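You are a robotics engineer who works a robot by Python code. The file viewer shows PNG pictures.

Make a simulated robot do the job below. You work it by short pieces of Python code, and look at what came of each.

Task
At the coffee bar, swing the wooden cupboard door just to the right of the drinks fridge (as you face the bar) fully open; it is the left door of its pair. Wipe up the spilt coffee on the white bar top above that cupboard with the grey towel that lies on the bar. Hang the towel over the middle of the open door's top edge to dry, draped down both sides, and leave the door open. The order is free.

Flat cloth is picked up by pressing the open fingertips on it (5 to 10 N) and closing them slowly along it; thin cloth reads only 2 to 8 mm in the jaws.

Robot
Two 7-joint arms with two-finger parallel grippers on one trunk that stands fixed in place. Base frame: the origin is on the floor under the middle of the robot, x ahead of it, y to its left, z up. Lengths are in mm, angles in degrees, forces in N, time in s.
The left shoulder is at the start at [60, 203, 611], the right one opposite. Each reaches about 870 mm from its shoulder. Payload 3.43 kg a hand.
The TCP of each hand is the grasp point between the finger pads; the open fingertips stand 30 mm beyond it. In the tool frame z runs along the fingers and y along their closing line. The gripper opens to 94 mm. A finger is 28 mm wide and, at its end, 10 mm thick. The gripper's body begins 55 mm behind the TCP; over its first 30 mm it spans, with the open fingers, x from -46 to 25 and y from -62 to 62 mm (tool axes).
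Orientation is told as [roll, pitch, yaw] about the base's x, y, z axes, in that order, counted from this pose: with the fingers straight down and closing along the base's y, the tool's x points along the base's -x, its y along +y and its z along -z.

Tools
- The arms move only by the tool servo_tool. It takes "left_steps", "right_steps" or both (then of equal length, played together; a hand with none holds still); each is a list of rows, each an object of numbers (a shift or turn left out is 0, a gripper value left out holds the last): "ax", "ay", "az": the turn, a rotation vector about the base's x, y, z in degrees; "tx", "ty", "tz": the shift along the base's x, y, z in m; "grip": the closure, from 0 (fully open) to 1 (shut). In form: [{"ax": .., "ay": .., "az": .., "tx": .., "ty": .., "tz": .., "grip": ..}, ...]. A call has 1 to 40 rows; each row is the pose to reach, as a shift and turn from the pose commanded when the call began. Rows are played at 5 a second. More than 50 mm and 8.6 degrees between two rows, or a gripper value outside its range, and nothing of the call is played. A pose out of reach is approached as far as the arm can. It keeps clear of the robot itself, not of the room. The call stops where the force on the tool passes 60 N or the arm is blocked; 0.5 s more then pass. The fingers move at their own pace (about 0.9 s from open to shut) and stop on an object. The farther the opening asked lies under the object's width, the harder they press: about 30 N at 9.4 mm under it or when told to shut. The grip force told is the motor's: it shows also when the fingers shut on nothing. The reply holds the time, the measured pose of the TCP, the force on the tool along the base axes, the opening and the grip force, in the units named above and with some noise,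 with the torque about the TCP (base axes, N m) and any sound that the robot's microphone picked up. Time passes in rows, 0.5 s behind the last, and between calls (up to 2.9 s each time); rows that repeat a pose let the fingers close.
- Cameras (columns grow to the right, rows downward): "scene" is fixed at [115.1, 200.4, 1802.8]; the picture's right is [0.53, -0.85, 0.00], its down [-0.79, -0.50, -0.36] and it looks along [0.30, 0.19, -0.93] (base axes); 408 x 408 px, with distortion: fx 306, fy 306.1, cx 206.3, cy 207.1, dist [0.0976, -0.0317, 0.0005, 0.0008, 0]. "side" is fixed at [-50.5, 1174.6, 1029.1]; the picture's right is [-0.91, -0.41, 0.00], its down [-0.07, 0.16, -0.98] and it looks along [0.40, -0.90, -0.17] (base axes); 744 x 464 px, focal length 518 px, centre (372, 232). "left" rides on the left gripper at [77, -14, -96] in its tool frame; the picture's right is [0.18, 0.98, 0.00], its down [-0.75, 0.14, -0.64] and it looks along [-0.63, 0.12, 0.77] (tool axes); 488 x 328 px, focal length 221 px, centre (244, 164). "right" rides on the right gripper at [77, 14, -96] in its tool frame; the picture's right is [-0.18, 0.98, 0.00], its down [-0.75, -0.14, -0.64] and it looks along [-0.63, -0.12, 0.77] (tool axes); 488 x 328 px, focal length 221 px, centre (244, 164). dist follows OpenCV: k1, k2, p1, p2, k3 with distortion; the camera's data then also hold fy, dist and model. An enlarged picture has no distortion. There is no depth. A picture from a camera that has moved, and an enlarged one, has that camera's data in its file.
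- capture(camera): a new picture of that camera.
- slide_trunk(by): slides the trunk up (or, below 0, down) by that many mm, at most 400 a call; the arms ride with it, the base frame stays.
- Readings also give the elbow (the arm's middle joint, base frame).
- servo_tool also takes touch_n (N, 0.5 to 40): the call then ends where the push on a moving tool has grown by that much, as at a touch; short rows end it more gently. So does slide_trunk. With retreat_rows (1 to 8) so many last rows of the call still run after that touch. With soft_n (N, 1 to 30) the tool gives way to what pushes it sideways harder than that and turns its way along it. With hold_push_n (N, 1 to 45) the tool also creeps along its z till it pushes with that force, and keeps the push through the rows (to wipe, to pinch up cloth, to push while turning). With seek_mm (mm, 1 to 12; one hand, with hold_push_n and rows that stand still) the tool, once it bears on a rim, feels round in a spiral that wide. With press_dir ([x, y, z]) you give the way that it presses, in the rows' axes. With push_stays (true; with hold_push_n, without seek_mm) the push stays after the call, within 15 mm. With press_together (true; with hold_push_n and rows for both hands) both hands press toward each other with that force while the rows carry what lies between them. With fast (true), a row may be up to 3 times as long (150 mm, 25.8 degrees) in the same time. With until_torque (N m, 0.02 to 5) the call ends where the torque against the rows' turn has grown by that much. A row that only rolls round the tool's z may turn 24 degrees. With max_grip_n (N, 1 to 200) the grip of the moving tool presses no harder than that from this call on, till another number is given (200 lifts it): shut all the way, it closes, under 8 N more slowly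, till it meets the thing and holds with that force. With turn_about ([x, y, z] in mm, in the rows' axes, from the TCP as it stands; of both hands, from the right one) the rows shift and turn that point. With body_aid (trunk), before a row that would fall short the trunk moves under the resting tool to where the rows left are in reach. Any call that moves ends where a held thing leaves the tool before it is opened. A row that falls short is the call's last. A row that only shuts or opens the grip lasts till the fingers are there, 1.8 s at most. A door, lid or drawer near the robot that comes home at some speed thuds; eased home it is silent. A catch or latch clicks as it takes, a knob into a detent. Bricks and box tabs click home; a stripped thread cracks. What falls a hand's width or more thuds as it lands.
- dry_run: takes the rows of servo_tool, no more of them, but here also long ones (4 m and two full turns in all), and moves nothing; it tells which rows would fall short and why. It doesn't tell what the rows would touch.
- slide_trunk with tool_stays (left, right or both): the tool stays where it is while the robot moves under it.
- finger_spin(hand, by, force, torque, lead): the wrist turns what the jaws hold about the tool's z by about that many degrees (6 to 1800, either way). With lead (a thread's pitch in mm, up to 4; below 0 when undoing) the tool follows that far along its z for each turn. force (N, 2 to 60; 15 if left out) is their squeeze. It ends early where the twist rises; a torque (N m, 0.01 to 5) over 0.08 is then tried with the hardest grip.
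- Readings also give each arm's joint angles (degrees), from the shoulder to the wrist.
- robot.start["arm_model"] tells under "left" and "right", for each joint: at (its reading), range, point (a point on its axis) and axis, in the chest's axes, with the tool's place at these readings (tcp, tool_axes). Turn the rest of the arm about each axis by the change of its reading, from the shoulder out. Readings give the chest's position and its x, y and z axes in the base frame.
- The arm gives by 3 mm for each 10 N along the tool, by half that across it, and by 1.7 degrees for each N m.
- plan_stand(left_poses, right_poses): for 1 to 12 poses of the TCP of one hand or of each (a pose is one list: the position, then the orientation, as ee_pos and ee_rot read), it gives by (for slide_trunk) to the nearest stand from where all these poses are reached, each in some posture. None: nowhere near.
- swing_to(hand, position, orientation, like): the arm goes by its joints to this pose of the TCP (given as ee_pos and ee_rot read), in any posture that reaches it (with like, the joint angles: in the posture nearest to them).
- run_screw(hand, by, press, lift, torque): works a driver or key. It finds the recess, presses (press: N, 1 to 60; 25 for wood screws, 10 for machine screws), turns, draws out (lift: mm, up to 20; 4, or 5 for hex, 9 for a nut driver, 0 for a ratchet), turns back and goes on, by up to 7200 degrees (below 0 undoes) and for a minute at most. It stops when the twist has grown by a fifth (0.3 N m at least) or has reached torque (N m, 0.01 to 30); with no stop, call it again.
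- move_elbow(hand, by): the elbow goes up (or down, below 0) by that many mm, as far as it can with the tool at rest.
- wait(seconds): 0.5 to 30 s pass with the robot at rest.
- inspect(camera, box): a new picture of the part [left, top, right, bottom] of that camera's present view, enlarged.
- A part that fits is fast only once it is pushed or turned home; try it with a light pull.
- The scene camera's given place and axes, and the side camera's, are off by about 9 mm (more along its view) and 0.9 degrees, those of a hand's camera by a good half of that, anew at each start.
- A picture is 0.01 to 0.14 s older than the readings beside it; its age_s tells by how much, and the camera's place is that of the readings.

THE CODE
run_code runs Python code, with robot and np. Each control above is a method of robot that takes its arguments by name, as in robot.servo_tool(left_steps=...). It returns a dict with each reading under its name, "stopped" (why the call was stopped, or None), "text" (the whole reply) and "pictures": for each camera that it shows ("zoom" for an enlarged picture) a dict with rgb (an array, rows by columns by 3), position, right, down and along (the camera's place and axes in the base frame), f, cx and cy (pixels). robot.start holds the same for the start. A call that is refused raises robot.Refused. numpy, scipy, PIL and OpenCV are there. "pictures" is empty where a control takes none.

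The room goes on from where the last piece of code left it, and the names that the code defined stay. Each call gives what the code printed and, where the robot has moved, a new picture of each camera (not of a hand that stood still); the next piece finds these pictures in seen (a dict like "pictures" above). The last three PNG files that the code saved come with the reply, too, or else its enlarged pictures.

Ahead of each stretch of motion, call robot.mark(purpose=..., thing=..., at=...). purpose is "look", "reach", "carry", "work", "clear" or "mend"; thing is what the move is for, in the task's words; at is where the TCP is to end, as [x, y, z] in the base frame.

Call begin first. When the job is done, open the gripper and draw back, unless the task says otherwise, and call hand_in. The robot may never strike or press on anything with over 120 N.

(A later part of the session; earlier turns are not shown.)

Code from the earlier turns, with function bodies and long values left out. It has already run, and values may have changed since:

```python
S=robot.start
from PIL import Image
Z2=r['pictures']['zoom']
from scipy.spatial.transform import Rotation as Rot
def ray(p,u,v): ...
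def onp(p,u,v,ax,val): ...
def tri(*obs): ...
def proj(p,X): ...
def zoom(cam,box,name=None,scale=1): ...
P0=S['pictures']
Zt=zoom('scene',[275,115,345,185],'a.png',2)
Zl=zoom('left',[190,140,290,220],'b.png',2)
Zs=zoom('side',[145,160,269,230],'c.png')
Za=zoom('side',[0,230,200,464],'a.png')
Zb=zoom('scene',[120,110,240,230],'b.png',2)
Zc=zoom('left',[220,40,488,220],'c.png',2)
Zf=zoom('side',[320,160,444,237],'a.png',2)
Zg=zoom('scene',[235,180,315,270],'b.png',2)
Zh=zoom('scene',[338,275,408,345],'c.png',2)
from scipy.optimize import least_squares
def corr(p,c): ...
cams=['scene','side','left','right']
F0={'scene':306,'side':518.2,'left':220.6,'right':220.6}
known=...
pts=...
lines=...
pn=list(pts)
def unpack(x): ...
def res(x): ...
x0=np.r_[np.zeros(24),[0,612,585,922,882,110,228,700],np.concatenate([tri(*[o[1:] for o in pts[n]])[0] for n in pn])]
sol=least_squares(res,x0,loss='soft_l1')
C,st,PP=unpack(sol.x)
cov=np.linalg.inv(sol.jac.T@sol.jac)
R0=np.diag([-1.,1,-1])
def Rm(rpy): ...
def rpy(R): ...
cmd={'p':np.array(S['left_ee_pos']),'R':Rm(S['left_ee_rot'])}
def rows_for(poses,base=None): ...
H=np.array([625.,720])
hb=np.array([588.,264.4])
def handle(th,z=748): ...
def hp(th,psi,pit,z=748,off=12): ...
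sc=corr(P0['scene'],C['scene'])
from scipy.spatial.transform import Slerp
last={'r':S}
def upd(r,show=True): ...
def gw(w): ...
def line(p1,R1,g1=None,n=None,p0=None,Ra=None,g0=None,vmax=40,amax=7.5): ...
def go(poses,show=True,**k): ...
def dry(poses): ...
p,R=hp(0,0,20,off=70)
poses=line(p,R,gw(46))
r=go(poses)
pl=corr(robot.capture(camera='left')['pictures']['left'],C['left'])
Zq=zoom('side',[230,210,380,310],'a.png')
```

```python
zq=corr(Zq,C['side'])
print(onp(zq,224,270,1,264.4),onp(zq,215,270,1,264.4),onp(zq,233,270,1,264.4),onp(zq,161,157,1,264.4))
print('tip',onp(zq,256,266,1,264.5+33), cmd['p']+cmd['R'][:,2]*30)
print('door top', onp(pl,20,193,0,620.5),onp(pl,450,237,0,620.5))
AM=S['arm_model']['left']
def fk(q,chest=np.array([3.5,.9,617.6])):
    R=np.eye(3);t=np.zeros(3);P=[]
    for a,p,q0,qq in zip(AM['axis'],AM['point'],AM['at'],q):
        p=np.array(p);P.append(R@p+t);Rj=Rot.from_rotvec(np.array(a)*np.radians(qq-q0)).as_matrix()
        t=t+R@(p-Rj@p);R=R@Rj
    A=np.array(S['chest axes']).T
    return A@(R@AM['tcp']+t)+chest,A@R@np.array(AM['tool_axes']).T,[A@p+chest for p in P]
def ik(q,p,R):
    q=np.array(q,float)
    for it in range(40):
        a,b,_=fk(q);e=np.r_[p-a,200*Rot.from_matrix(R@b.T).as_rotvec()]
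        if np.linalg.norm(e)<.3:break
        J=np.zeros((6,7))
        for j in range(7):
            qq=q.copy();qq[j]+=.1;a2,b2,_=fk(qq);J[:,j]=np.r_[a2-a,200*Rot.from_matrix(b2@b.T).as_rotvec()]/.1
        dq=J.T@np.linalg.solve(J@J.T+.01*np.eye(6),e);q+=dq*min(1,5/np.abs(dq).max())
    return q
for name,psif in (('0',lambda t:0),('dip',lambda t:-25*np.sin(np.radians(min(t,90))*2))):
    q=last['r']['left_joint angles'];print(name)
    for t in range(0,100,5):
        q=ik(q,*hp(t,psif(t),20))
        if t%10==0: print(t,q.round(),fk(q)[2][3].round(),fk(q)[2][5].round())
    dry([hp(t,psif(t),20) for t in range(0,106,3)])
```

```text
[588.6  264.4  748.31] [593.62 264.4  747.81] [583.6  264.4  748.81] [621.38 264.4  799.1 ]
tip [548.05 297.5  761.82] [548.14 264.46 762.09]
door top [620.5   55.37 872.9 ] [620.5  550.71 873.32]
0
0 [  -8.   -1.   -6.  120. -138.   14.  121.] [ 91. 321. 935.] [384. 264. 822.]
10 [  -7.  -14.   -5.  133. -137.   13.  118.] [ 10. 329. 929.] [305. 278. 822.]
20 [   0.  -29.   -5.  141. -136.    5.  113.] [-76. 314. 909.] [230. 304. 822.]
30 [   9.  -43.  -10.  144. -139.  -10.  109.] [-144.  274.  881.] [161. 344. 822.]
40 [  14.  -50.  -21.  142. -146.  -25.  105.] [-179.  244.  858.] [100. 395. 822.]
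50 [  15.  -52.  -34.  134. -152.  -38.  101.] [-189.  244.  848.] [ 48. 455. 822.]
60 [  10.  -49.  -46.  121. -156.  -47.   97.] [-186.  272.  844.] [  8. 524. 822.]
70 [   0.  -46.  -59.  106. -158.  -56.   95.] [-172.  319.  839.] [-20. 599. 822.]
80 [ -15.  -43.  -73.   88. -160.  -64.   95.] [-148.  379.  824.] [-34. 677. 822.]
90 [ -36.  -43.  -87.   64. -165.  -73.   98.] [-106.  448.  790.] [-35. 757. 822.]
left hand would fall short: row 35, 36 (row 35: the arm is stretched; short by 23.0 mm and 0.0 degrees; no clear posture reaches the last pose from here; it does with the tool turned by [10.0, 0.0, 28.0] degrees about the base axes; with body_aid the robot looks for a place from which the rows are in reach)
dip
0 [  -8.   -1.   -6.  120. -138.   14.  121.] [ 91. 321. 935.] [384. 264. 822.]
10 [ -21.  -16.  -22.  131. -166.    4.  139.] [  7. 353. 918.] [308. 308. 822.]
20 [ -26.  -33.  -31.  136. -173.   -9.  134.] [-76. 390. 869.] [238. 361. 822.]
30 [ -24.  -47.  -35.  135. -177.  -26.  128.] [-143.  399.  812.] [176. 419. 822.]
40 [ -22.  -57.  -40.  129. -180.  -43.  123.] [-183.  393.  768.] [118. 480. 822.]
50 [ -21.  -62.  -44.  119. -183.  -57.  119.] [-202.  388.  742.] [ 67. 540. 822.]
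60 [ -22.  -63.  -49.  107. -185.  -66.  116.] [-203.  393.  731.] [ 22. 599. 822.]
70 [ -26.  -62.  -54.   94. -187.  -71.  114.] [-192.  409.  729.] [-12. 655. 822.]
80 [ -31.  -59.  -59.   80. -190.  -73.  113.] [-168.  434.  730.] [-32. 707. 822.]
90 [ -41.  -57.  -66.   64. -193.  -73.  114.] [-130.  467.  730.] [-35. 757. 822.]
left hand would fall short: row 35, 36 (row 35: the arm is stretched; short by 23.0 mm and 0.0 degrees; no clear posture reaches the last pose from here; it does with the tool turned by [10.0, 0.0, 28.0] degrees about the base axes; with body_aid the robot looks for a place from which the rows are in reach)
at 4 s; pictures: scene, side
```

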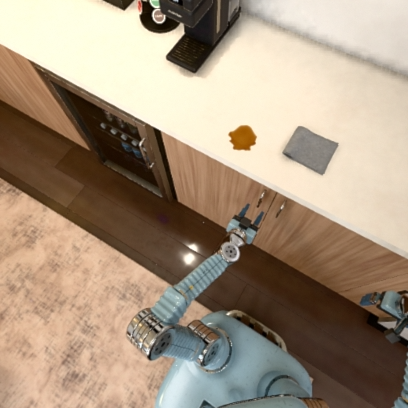

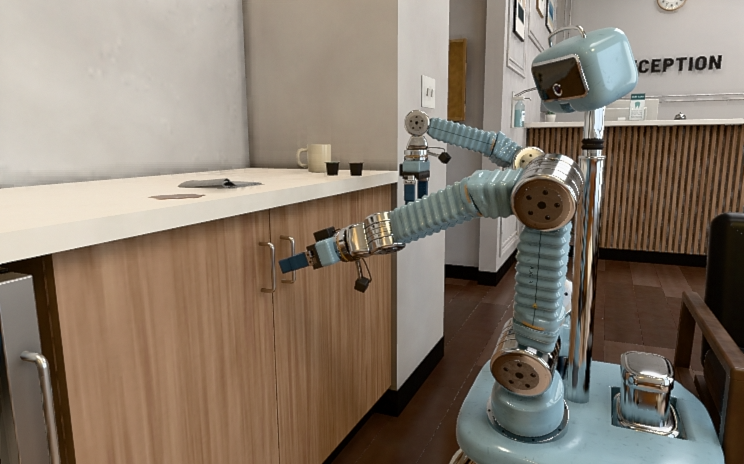

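```python
hb=np.array([588.6,264.4]);H=np.array([628.,720])
p,R=hp(0,0,20,off=10)
poses=line(p,R,gw(30),n=6)+[(p,R,1.0)]
r=go(poses)
assert r['stopped'] is None and 5<r['left_grip_width']<14
psif=lambda t:-10*np.sin(np.radians(min(t,90))*2)
ts=np.cumsum([.3,.6,1,1.4,1.8,2.2,2.6]+[3]*10+[2.4,1.7,1.0])
poses=[hp(t,psif(t),20,off=10) for t in ts]
robot.mark(purpose='work',thing='cupboard door',at=[float(v) for v in hp(90,0,20,off=10)[0]])
cmd['p'],cmd['R']=p,R
r=go(poses);print(ts[-1],poses[-1][0])
Zd=zoom('scene',[120,110,280,270],'a.png',2)
Ze=zoom('left',[150,60,350,200],'b.png',2)
Zq=zoom('side',[380,230,560,350],'c.png')
```

```text
t: 6.4
left_ee_pos: [581.8, 265.3, 749.7]
left_ee_rot: [-0.4, -70.3, 0.7]
left_ft_force: [-0.5, -0.7, 0.8]
left_wrist_torque: [-0.06, 0.0, -0.02]
left_grip_width: 12.1
left_grip_force: 29.9
left_joint angles: [-9.4, -0.7, -7.1, 121.5, -144.0, 15.3, 126.8]
left_elbow: [93.9, 320.2, 935.3]
left joints allow a turn about the tool's z of: [300.0, -40.0]
trunk travel left (down, up): [-166.0, 84.0]
chest position: [3.5, 0.9, 617.6]
t: 10.8
left_ee_pos: [265.9, 423.2, 749.0]
left_ee_rot: [1.0, -70.6, -11.4]
left_ft_force: [-13.4, -13.2, 1.1]
left_wrist_torque: [0.24, -0.17, -0.28]
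left_grip_width: 8.9
left_grip_force: 30.3
left_joint angles: [14.5, -47.1, -34.2, 134.3, -143.2, -44.3, 88.2]
left_elbow: [-169.3, 256.0, 862.6]
left joints allow a turn about the tool's z of: [280.0, -100.0]
trunk travel left (down, up): [-166.0, 84.0]
chest position: [2.9, -1.4, 617.4]
45.0 [268.73 427.33 751.42]
at 11 s; pictures: scene, left, side, a.png, b.png, c.png
```

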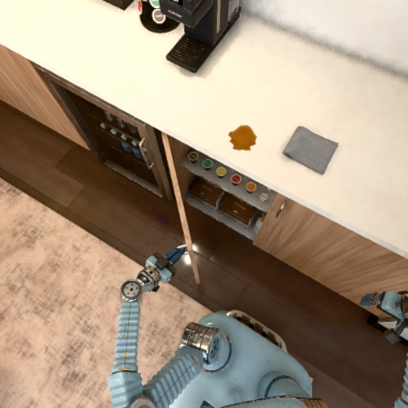

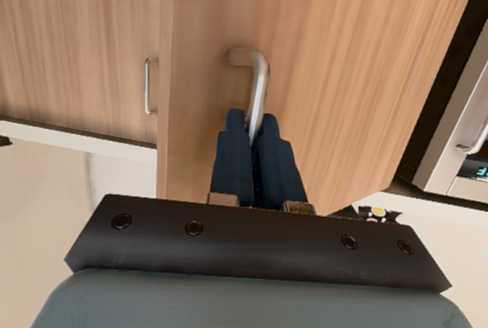

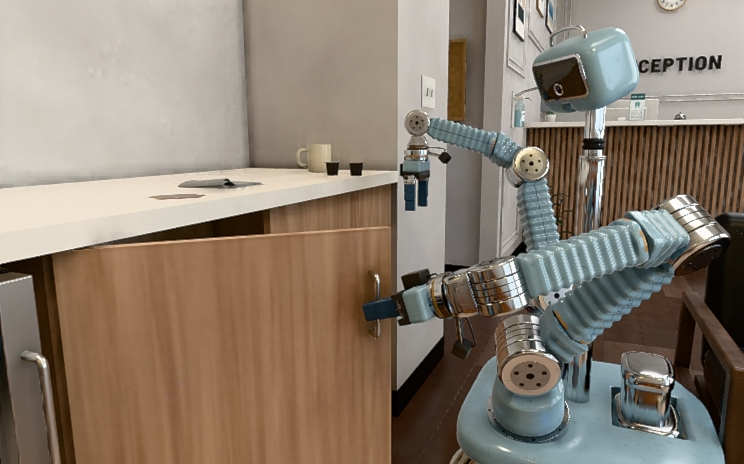

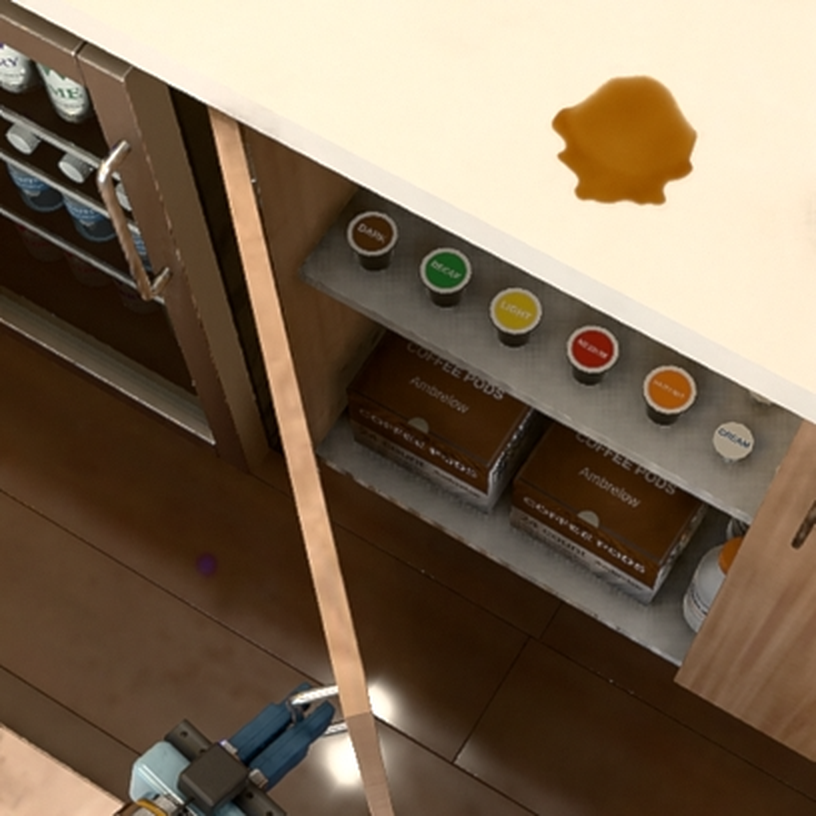

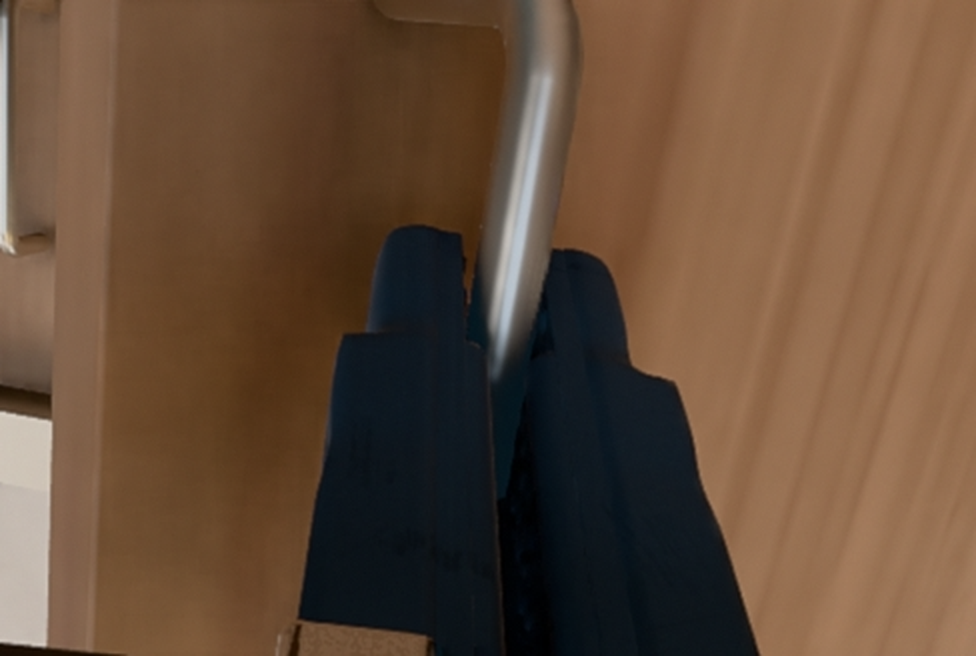

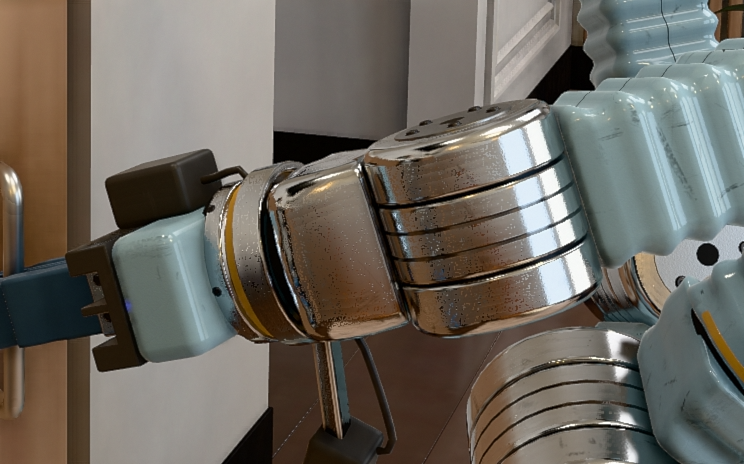

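```python
zd=corr(Zd,C['scene'])
a=onp(zd,345/2,716/2,2,873);b=onp(zd,371/2,712/2,2,873);c=onp(zd,209/2,108/2,2,873);d=onp(zd,239/2,124/2,2,873)
print(a,b,c,d,np.linalg.norm(a-b))
th=np.degrees(np.arctan2(c[0]-a[0],c[1]-a[1]));print(th,np.degrees(np.arctan2(d[0]-b[0],d[1]-b[1])))
Rz=Rot.from_euler('z',-th,degrees=True).as_matrix()[:2,:2]
print('hinge',np.linalg.solve(np.eye(2)-Rz,a[:2]-Rz@[620.6,226.2]))
Zq=zoom('side',[330,215,440,345],'c.png',2)
zq=corr(Zq,C['side'])
print('bar from door',a[:2]+Rz@(hb-[620.6,226.2]),'tcp+10',cmd['p']+10*cmd['R'][:,2])
```

```text
[272.35 370.9  873.  ] [282.74 358.69 873.  ] [593.56 694.01 873.  ] [593.47 668.01 873.  ] 16.02675628058971
44.830952805360184 45.131393180597925
hinge [621.87 720.68]
bar from door [276.59 420.55] tcp+10 [275.18 421.51 745.68]
at 11 s; pictures: c.png
```

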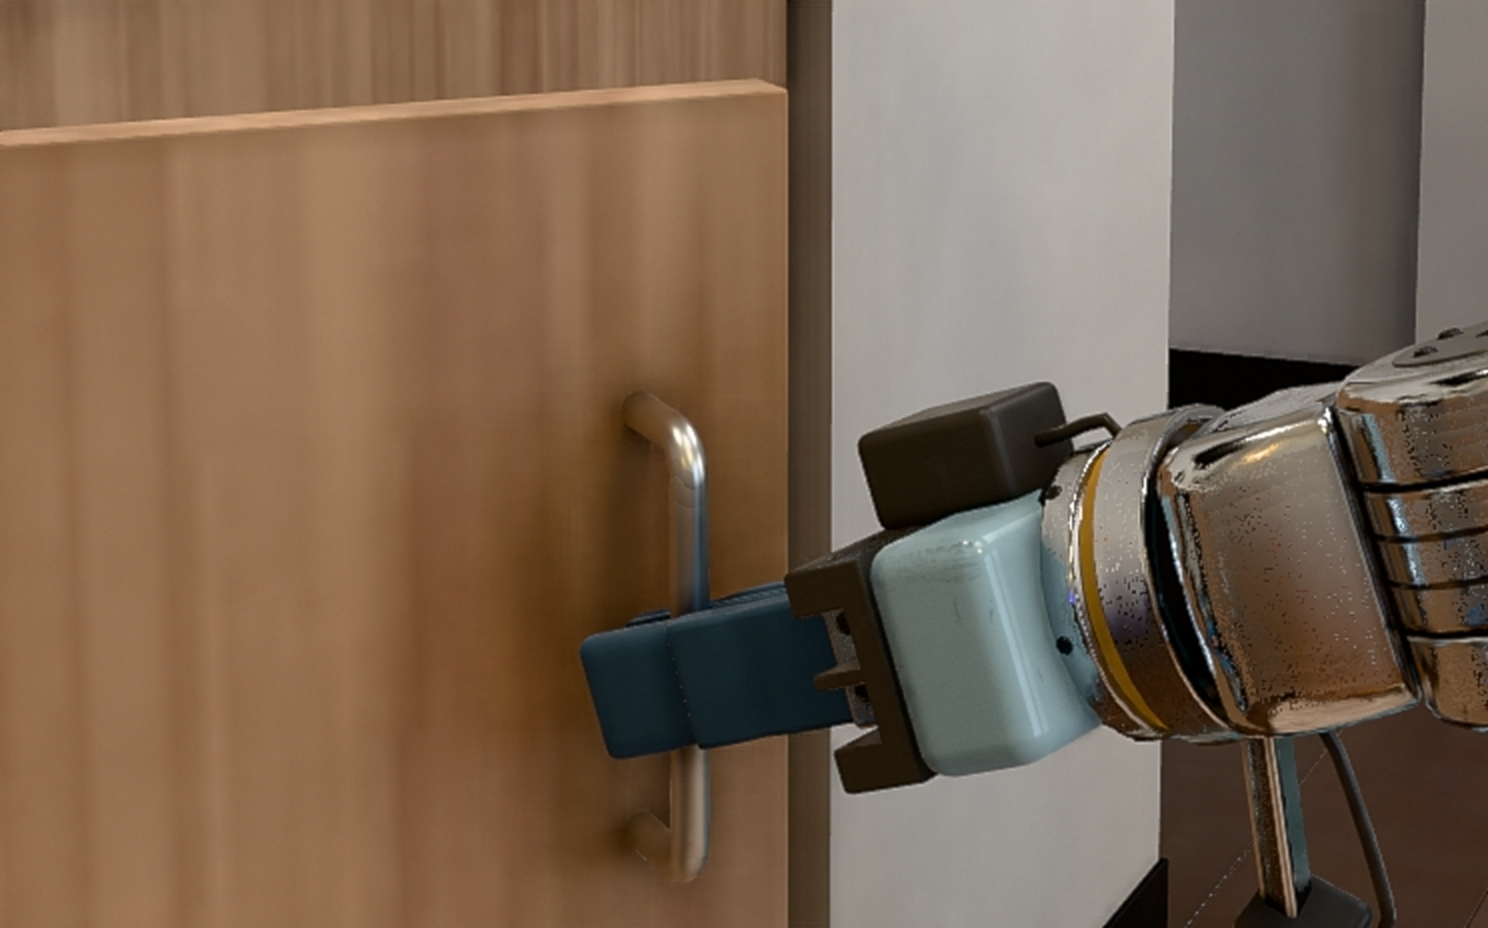

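```python
Hold=H.copy();base={'p':poses[-1][0],'R':poses[-1][1]}
H=np.array([621.3,721])
psif=lambda t:np.interp(t,[45,84,100],[-10,-4,-4])
ts=45+np.cumsum([.6,1.3,2.1,2.7]+[3]*9+[2.5,1.8,1.0])
poses=[hp(t,psif(t),20,z=747,off=11) for t in ts]
cmd.update(base)
r=go(poses);print(ts[-1],poses[-1][0])
Zd=zoom('scene',[40,110,200,270],'a.png',2)
Ze=zoom('left',[120,30,370,220],'b.png',2)
```

```text
t: 14.4
left_ee_pos: [153.6, 708.7, 749.6]
left_ee_rot: [2.1, -70.9, -6.5]
left_ft_force: [-1.3, -1.0, 9.0]
left_wrist_torque: [0.23, -0.26, -0.12]
left_grip_width: 8.9
left_grip_force: 30.1
left_joint angles: [-25.7, -33.5, -95.1, 75.7, -145.7, -77.9, 82.3]
left_elbow: [-99.3, 408.0, 836.2]
left joints allow a turn about the tool's z of: [260.0, -100.0]
trunk travel left (down, up): [-166.0, 84.0]
chest position: [3.3, -1.0, 617.4]
84.0 [153.47 706.51 750.76]
at 14 s; pictures: scene, left, side, a.png, b.png
```

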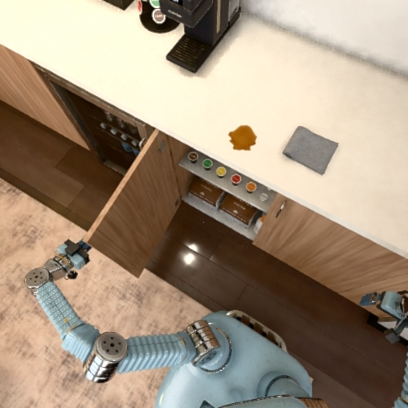

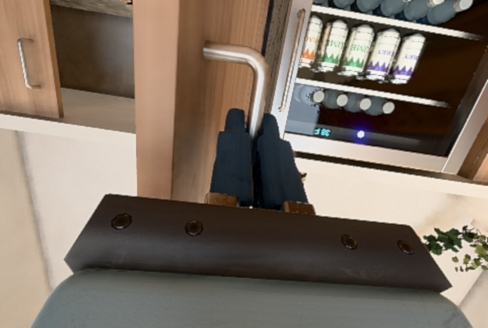

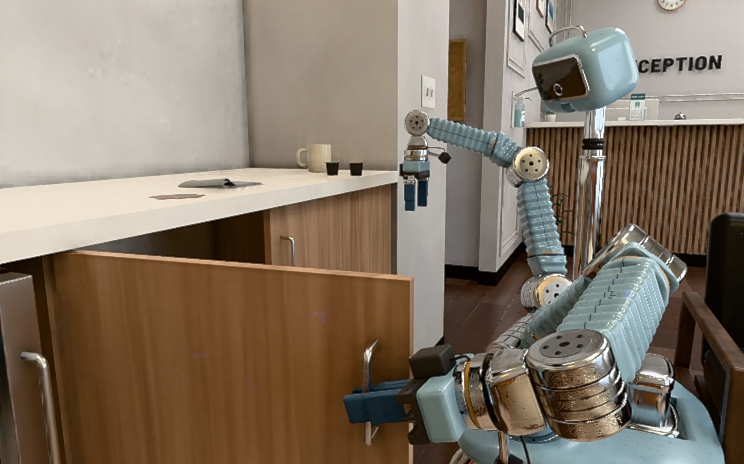

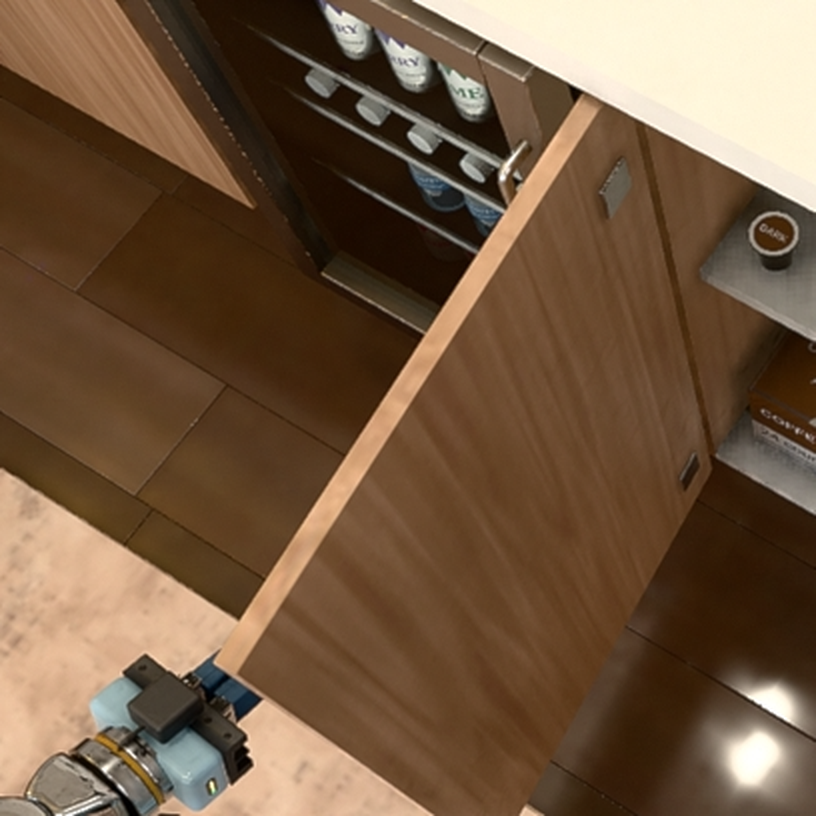

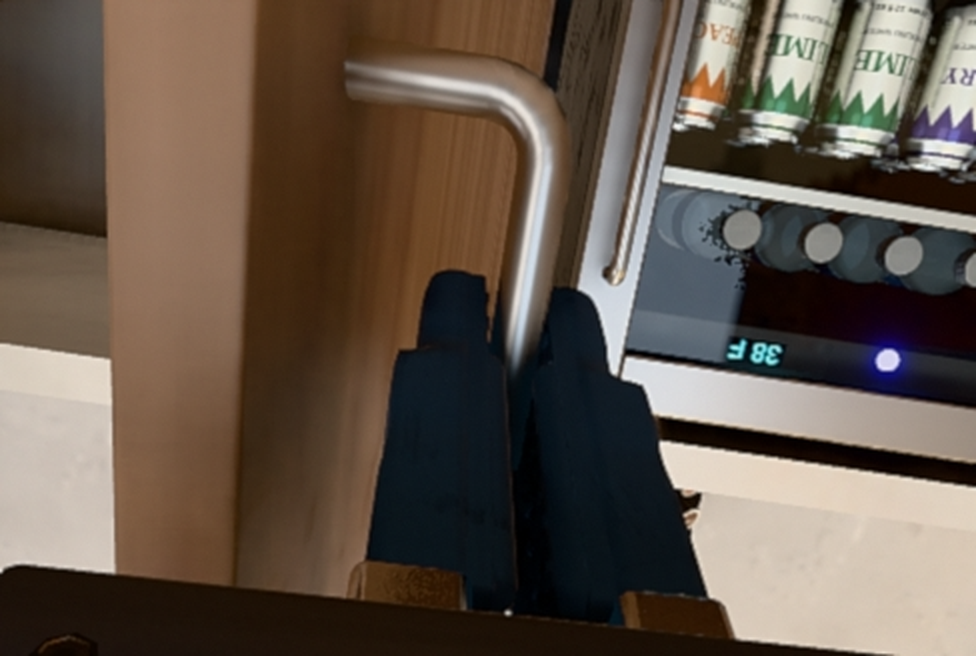

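```python
cmd.update({'p':poses[-1][0],'R':poses[-1][1]})
ts=np.arange(84.6,98.5,.6)
poses=[hp(t,-4,20,z=np.interp(t,[84,88],[747,749]),off=11) for t in ts]
dry(poses)
r=go(poses,touch_n=7)
def doorang():
    d=(cmd['p']+cmd['R'][:,2]*8)[:2]-H; d0=hb-H
    return np.degrees(np.arctan2(-d[0],-d[1])-np.arctan2(-d0[0],-d0[1]))
print(doorang())
Zd=zoom('scene',[20,110,180,270],'a.png',2)
Ze=zoom('scene',[45,205,115,275],'b.png',2)
```

```text
left hand would fall short: row 23, 24 (row 23: the arm is stretched; short by 3.0 mm and 0.0 degrees; the last pose is in reach with the trunk moved by 50.0 mm; with body_aid the robot looks for a place from which the rows are in reach)
t: 19.6
left_ee_pos: [163.0, 814.6, 749.0]
left_ee_rot: [2.0, -70.4, -6.0]
left_ft_force: [-0.8, 0.3, -4.0]
left_wrist_torque: [0.41, -0.13, -0.06]
left_grip_width: 8.9
left_grip_force: 29.7
left_joint angles: [-69.2, -46.8, -122.5, 20.3, -153.3, -97.8, 97.5]
left_elbow: [-6.7, 520.3, 729.0]
left hand out of reach, approached as far as the arm can: row 23 (row 23: the arm is stretched; short by 4.0 mm and 0.0 degrees)
left joints allow a turn about the tool's z of: [270.0, -70.0]
trunk travel left (down, up): [-166.0, 84.0]
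chest position: [2.9, 1.1, 615.9]
stopped in row 24 (left hand): the force on the tool changed by as much as was asked; the commanded pose now lies on the row's line, as far along as the tool got
97.57178080220645
at 20 s; pictures: scene, left, side, a.png, b.png
```

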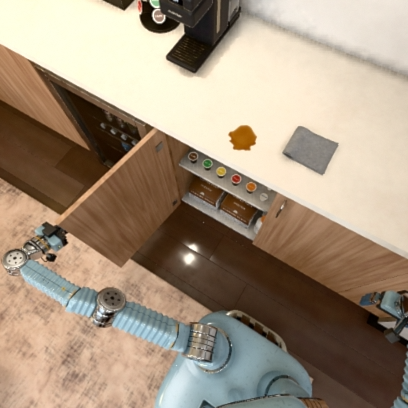

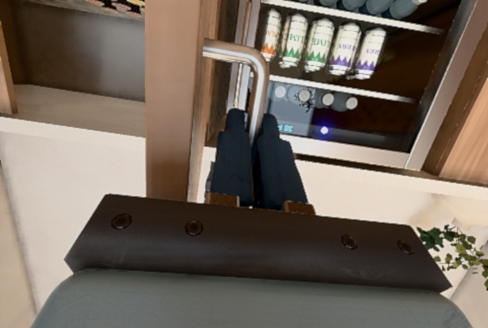

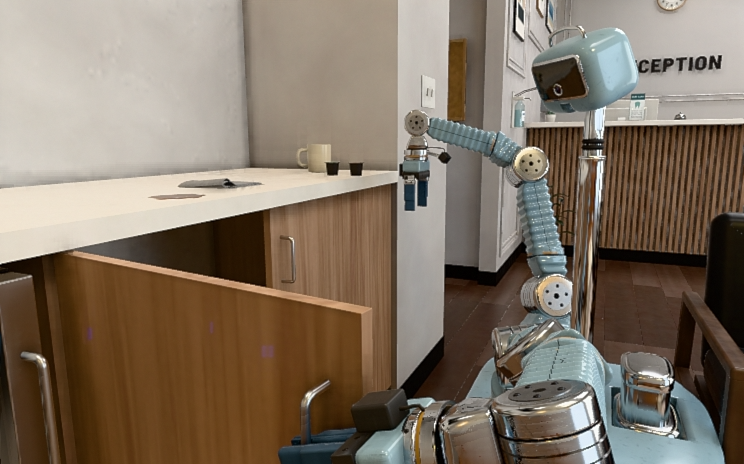

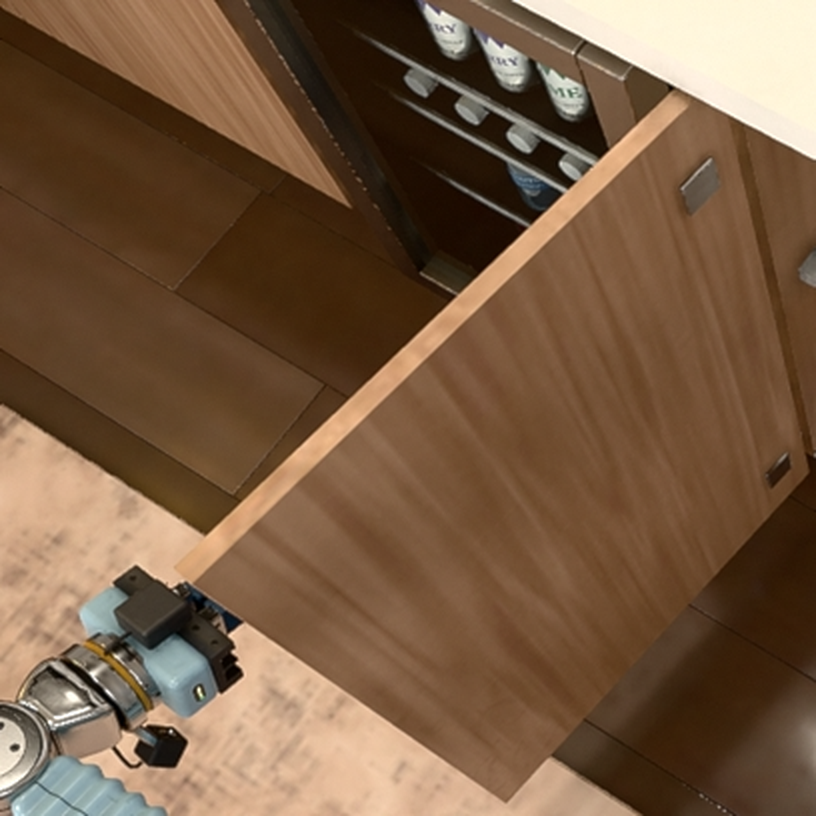

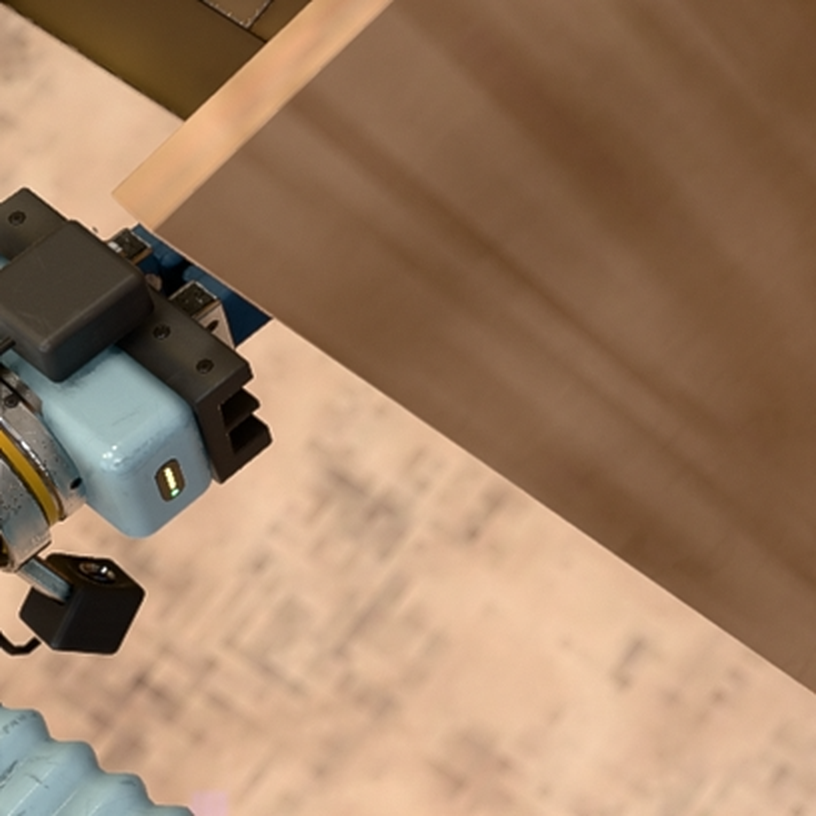

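```python
zd=corr(Zd,C['scene']);ze=corr(Ze,C['scene'])
a=onp(ze,113/2,194/2,2,873);b=onp(ze,154/2,232/2,2,873);c=onp(zd,675/2,89/2,2,873)
th=np.degrees(np.arctan2(c[0]-a[0],c[1]-a[1]));print(a,b,c,th,np.degrees(np.arctan2(H[0]-a[0],H[1]-a[1])))
th=97.6
def dframe(th):
    t=np.radians(th);return np.array([np.sin(t),np.cos(t),0]),np.array([-np.cos(t),np.sin(t),0])
eu,ev=dframe(th);B=handle(th,749);print(B,(cmd['p']-B)@eu,(cmd['p']-B)@ev,(a-B)@eu,(a-B)@ev,(b-B)@ev)
def boxpts(x,y,z,st=3):
    g=np.stack(np.meshgrid(*[np.linspace(a,b,max(2,int(abs(b-a)/st)+1)) for a,b in(x,y,z)]),-1).reshape(-1,3);return g
def handpts(w):
    L=[boxpts((-25,25),(-52,52),(-100,-55),5),boxpts((-46,-25),(-20,20),(-115,-75),5),boxpts((60,95),(-32,4),(-115,-80),5),boxpts((-45,45),(-45,45),(-250,-110),10)]
    for s in(-1,1):
        L+=[boxpts((-14,14),(s*w/2,s*(w/2+10)),(5,30)),boxpts((-14,14),(s*w/2,s*(w/2+16)),(-55,5))]
    return np.vstack(L)
def doorclear(p,R,w,th):
    X=handpts(w)@R.T+p;eu,ev=dframe(th);O=np.r_[H,0]
    u=(X-O)@eu;v=(X-O)@ev;z=X[:,2]
    d=np.linalg.norm(np.stack([np.maximum(0,np.maximum(-496-u,u)),np.maximum(0,np.maximum(-18-v,v)),np.maximum(0,z-873)]),axis=0).min()
    m=(z>695)&(z<802);db=np.linalg.norm(X[m,:2]-handle(th)[:2],axis=1).min()-5 if m.any() else 99
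    return round(float(d),1),round(float(db),1)
from scipy.interpolate import PchipInterpolator
def spline(keys):
    # keys: (row, p, rpy, width)
    t=[k[0] for k in keys];Y=np.array([np.r_[k[1],k[2],k[3]] for k in keys])
    f=PchipInterpolator([t[0]-1]+t+[t[-1]+1],np.vstack([Y[0],Y,Y[-1]]))
    return [(f(i)[:3],Rm(f(i)[3:6]),float(np.clip(gw(f(i)[6]),0,1))) for i in range(t[0]+1,t[-1]+1)]
D=lambda u,v:B+eu*u+ev*v
keys=[(0,cmd['p'],[0,-70,-4],8.9),(2,D(-9,2),[0,-70,-3],20),(3,D(-12,2.5),[0,-70,-2],20),(7,D(-48,1),[0,-70,3],20),(11,D(-92,-14),[0,-70,13],10),(15,D(-95,-80),[0,-70,28],0),(18,D(-62,-112),[0,-70,38],0),(22,D(-12,-94),[0,-70,45],0)]
poses=spline(keys)
for q in poses: print(q[0].round(),doorclear(q[0],q[1],94*(1-q[2]),th))
dry(poses)
```

```text
[130.52 786.39 873.  ] [128.05 769.22 873.  ] [593.73 724.12 873.  ] 97.65637257334471 97.58876819745649
[173.04 813.8  749.  ] -10.053280225348166 -0.5353290872947973 -38.518272400337146 -32.797058994393154 -50.136302219297946
[164. 816. 749.] (7.8, 1.1)
[164. 817. 749.] (6.2, 2.3)
[161. 818. 749.] (6.4, 1.3)
[156. 819. 749.] (6.7, 0.2)
[147. 820. 749.] (7.3, -1.2)
[136. 821. 749.] (8.0, -0.7)
[126. 821. 749.] (8.7, 9.0)
[114. 820. 749.] (10.3, 20.6)
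[100. 819. 749.] (17.4, 33.8)
[ 88. 816. 749.] (19.8, 45.6)
[ 80. 812. 749.] (23.1, 53.2)
[ 76. 802. 749.] (22.2, 58.9)
[ 72. 784. 749.] (22.3, 67.2)
[ 69. 764. 749.] (23.6, 77.0)
[ 68. 747. 749.] (29.3, 85.8)
[ 73. 732. 749.] (32.5, 90.4)
[ 85. 717. 749.] (32.5, 91.6)
[ 97. 711. 749.] (31.5, 88.6)
[111. 713. 749.] (26.5, 79.1)
[128. 717. 749.] (19.8, 67.8)
[143. 720. 749.] (13.7, 59.6)
[149. 722. 749.] (11.0, 56.7)
every row is in reach
at 20 s; pictures: scene, side
```

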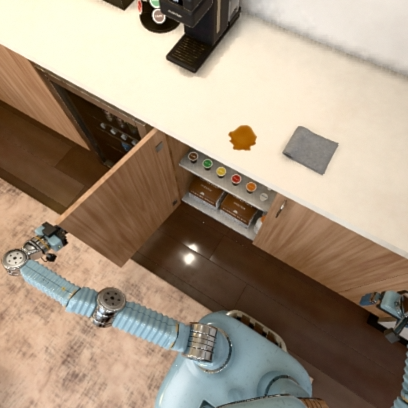

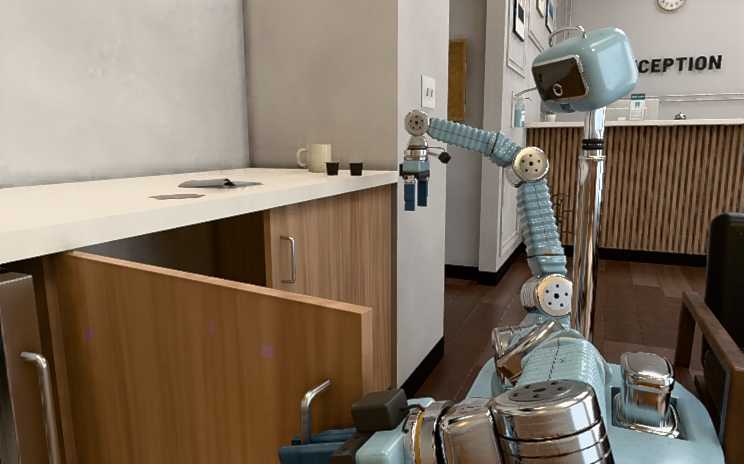

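```python
keys[1]=(2,D(-9,1.5),[0,-70,-3.5],22);keys[2]=(3,D(-12,1.5),[0,-70,-2.5],22);keys[3]=(7,D(-48,-2.5),[0,-70,3],22)
poses=spline(keys)
print([doorclear(q[0],q[1],94*(1-q[2]),th) for q in poses[:9]])
cmd['R']=Rm([0,-70,-4])   # commanded turn; the wrist is a little deflected by the grip
robot.mark(purpose='reach',thing='inner face of the cupboard door',at=[float(v) for v in poses[-1][0]])
r=go(poses);print(poses[-1][0])
assert r['stopped'] is None
def door_meas(name='a.png',box=[15,170,115,270]):
    return corr(zoom('scene',box,name,2),C['scene'])
ze=door_meas();print(proj(ze,a)*2)
def pushpose(t):
    eu,ev=dframe(t);return handle(t,749)-12*eu-83*ev,Rm([0,-70,45])
pp=[pushpose(t) for t in np.arange(96.8,120,.6)]
dry(pp)
```

```text
[(7.3, 1.8), (4.9, 3.9), (4.6, 3.4), (4.2, 3.1), (3.8, 2.4), (3.9, 2.6), (4.3, 10.4), (7.0, 21.3), (14.5, 34.3)]
t: 25.0
left_ee_pos: [146.5, 719.0, 750.7]
left_ee_rot: [-0.4, -70.2, 45.4]
left_ft_force: [-0.4, -0.3, 0.3]
left_wrist_torque: [0.01, -0.01, 0.0]
left_grip_width: 0.0
left_grip_force: 23.8
left_joint angles: [34.6, -19.6, -50.6, 111.3, -101.6, -33.3, 68.7]
left_elbow: [-32.8, 288.1, 930.0]
left joints allow a turn about the tool's z of: [290.0, -100.0]
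trunk travel left (down, up): [-166.0, 84.0]
chest position: [2.4, -0.1, 617.3]
[148.71 722.21 749.  ]
[317.13 421.64]
every row is in reach
at 25 s; pictures: scene, left, side, a.png
```

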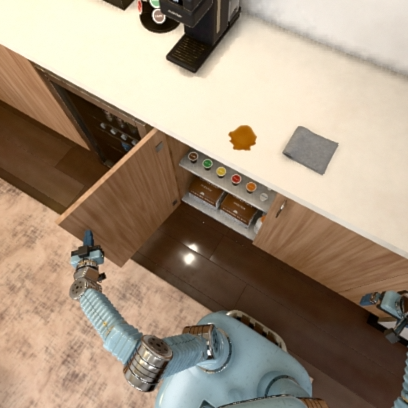

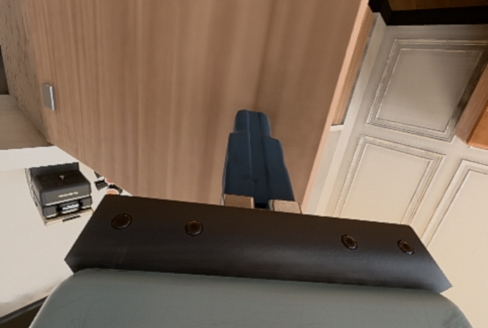

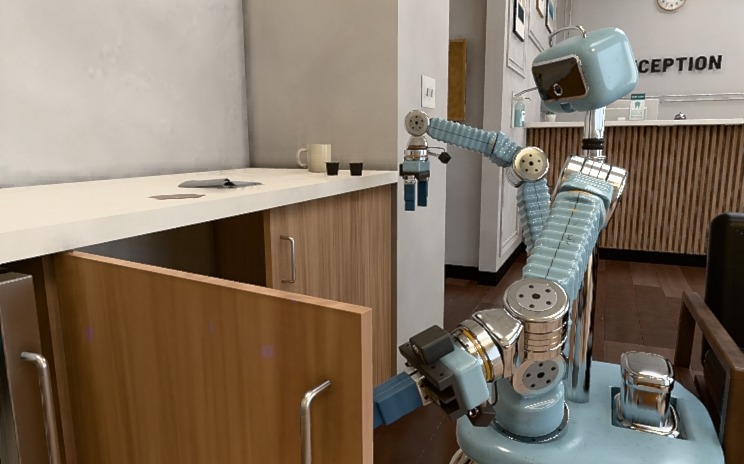

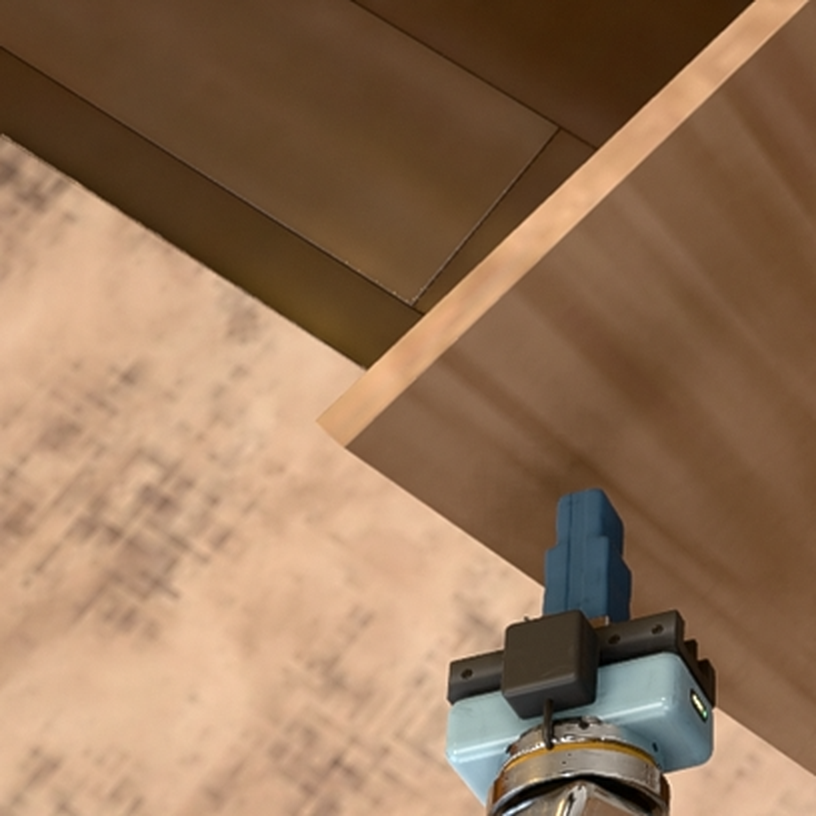

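```python
robot.mark(purpose='work',thing='cupboard door',at=[float(v) for v in pushpose(110)[0]])
r=go(pp,touch_n=6)
ze=door_meas('a.png',[15,110,175,270])
print([ (t,doorclear(cmd['p'],cmd['R'],0,t)[0]) for t in range(98,122,1)])
```

```text
t: 27.4
left_ee_pos: [152.9, 752.1, 749.1]
left_ee_rot: [-0.3, -70.2, 45.3]
left_ft_force: [0.3, -0.6, -0.4]
left_wrist_torque: [-0.02, -0.01, 0.03]
left_grip_width: 0.0
left_grip_force: 23.5
left_joint angles: [32.1, -11.4, -57.2, 104.5, -97.6, -39.3, 69.5]
left_elbow: [3.1, 320.2, 931.6]
left joints allow a turn about the tool's z of: [290.0, -100.0]
trunk travel left (down, up): [-166.0, 84.0]
chest position: [2.5, -0.1, 617.3]
stopped in row 9 (left hand): the force on the tool changed by as much as was asked; the commanded pose now lies on the row's line, as far along as the tool got
[(98, 0.0), (99, 0.0), (100, 0.0), (101, 7.9), (102, 15.9), (103, 23.8), (104, 31.7), (105, 39.6), (106, 47.5), (107, 55.4), (108, 63.2), (109, 71.1), (110, 78.9), (111, 86.6), (112, 94.4), (113, 102.1), (114, 109.7), (115, 117.4), (116, 125.0), (117, 132.5), (118, 140.0), (119, 147.4), (120, 154.8), (121, 162.2)]
at 27 s; pictures: scene, left, side, a.png
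```

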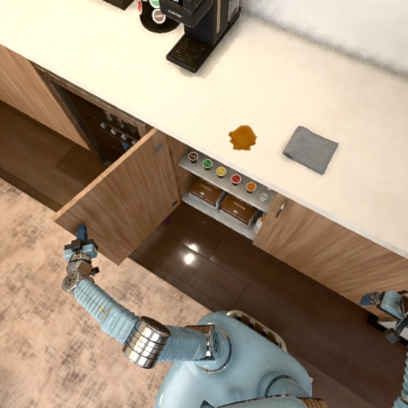

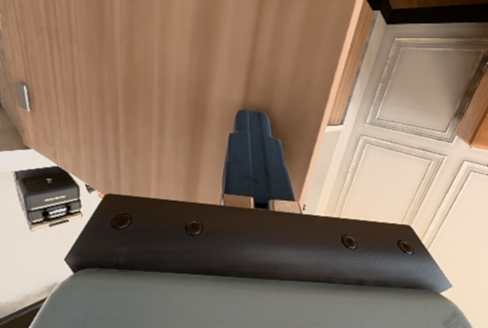

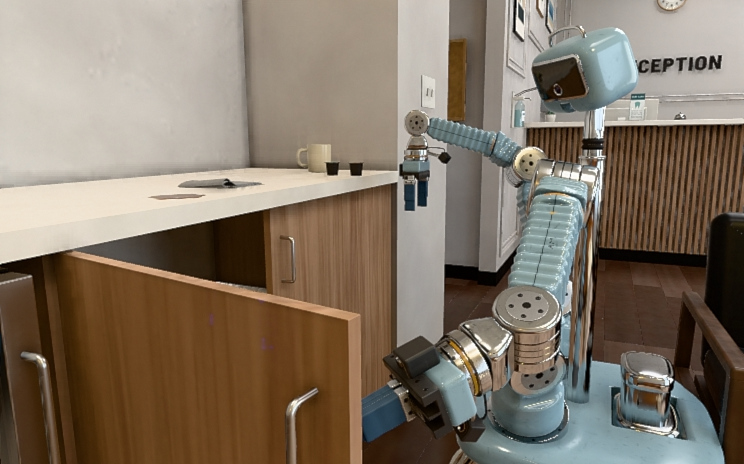

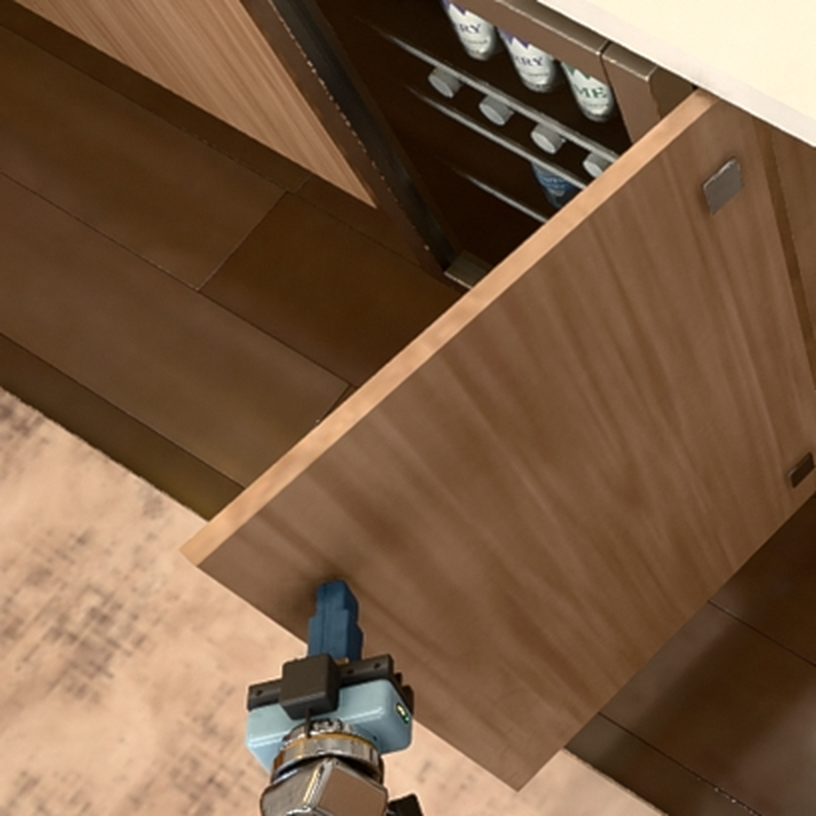

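```python
a=onp(ze,180/2,550/2,2,873);c=onp(ze,698/2,88/2,2,873)
print(a,c,np.degrees(np.arctan2(c[0]-a[0],c[1]-a[1])),np.degrees(np.arctan2(H[0]-a[0],H[1]-a[1])))
zt=corr(Zt,C['scene'])
for n,u,v,z in(('front fold',97,436,925),('back fold',272,131,920),('back right top',735,335,921),('back right low',733,356,915),('front right top',540,668,920),('front right low',557,703,914)): print(n,onp(zt,u/2,v/2,2,z))
def spill(z,thr=60):
    im=z['rgb'].astype(int);m=(im[...,0]-im[...,2]>thr+30)
    vs,us=np.nonzero(m);P=np.array([onp(z,u,v,2,914) for u,v in zip(us[::5],vs[::5])]);return P[P[:,0]>597]
zs0=corr(zoom('scene',[208,103,278,173],'a.png',2),C['scene']);SP=spill(zs0);print(SP.min(0),SP.max(0),SP.mean(0))
```

```text
[133.23 804.95 873.  ] [593.84 725.6  873.  ] 99.77435733079234 99.75912437805314
front fold [706.43 272.33 925.  ]
back fold [830.59 275.17 920.  ]
back right top [834.69 130.75 921.  ]
back right low [832.6  128.02 915.  ]
front right top [706.49 134.48 920.  ]
front right low [702.8  125.56 914.  ]
[641.22 367.5  914.  ] [750.93 467.13 914.  ] [696.5 416.1 914. ]
at 27 s; pictures: a.png
```

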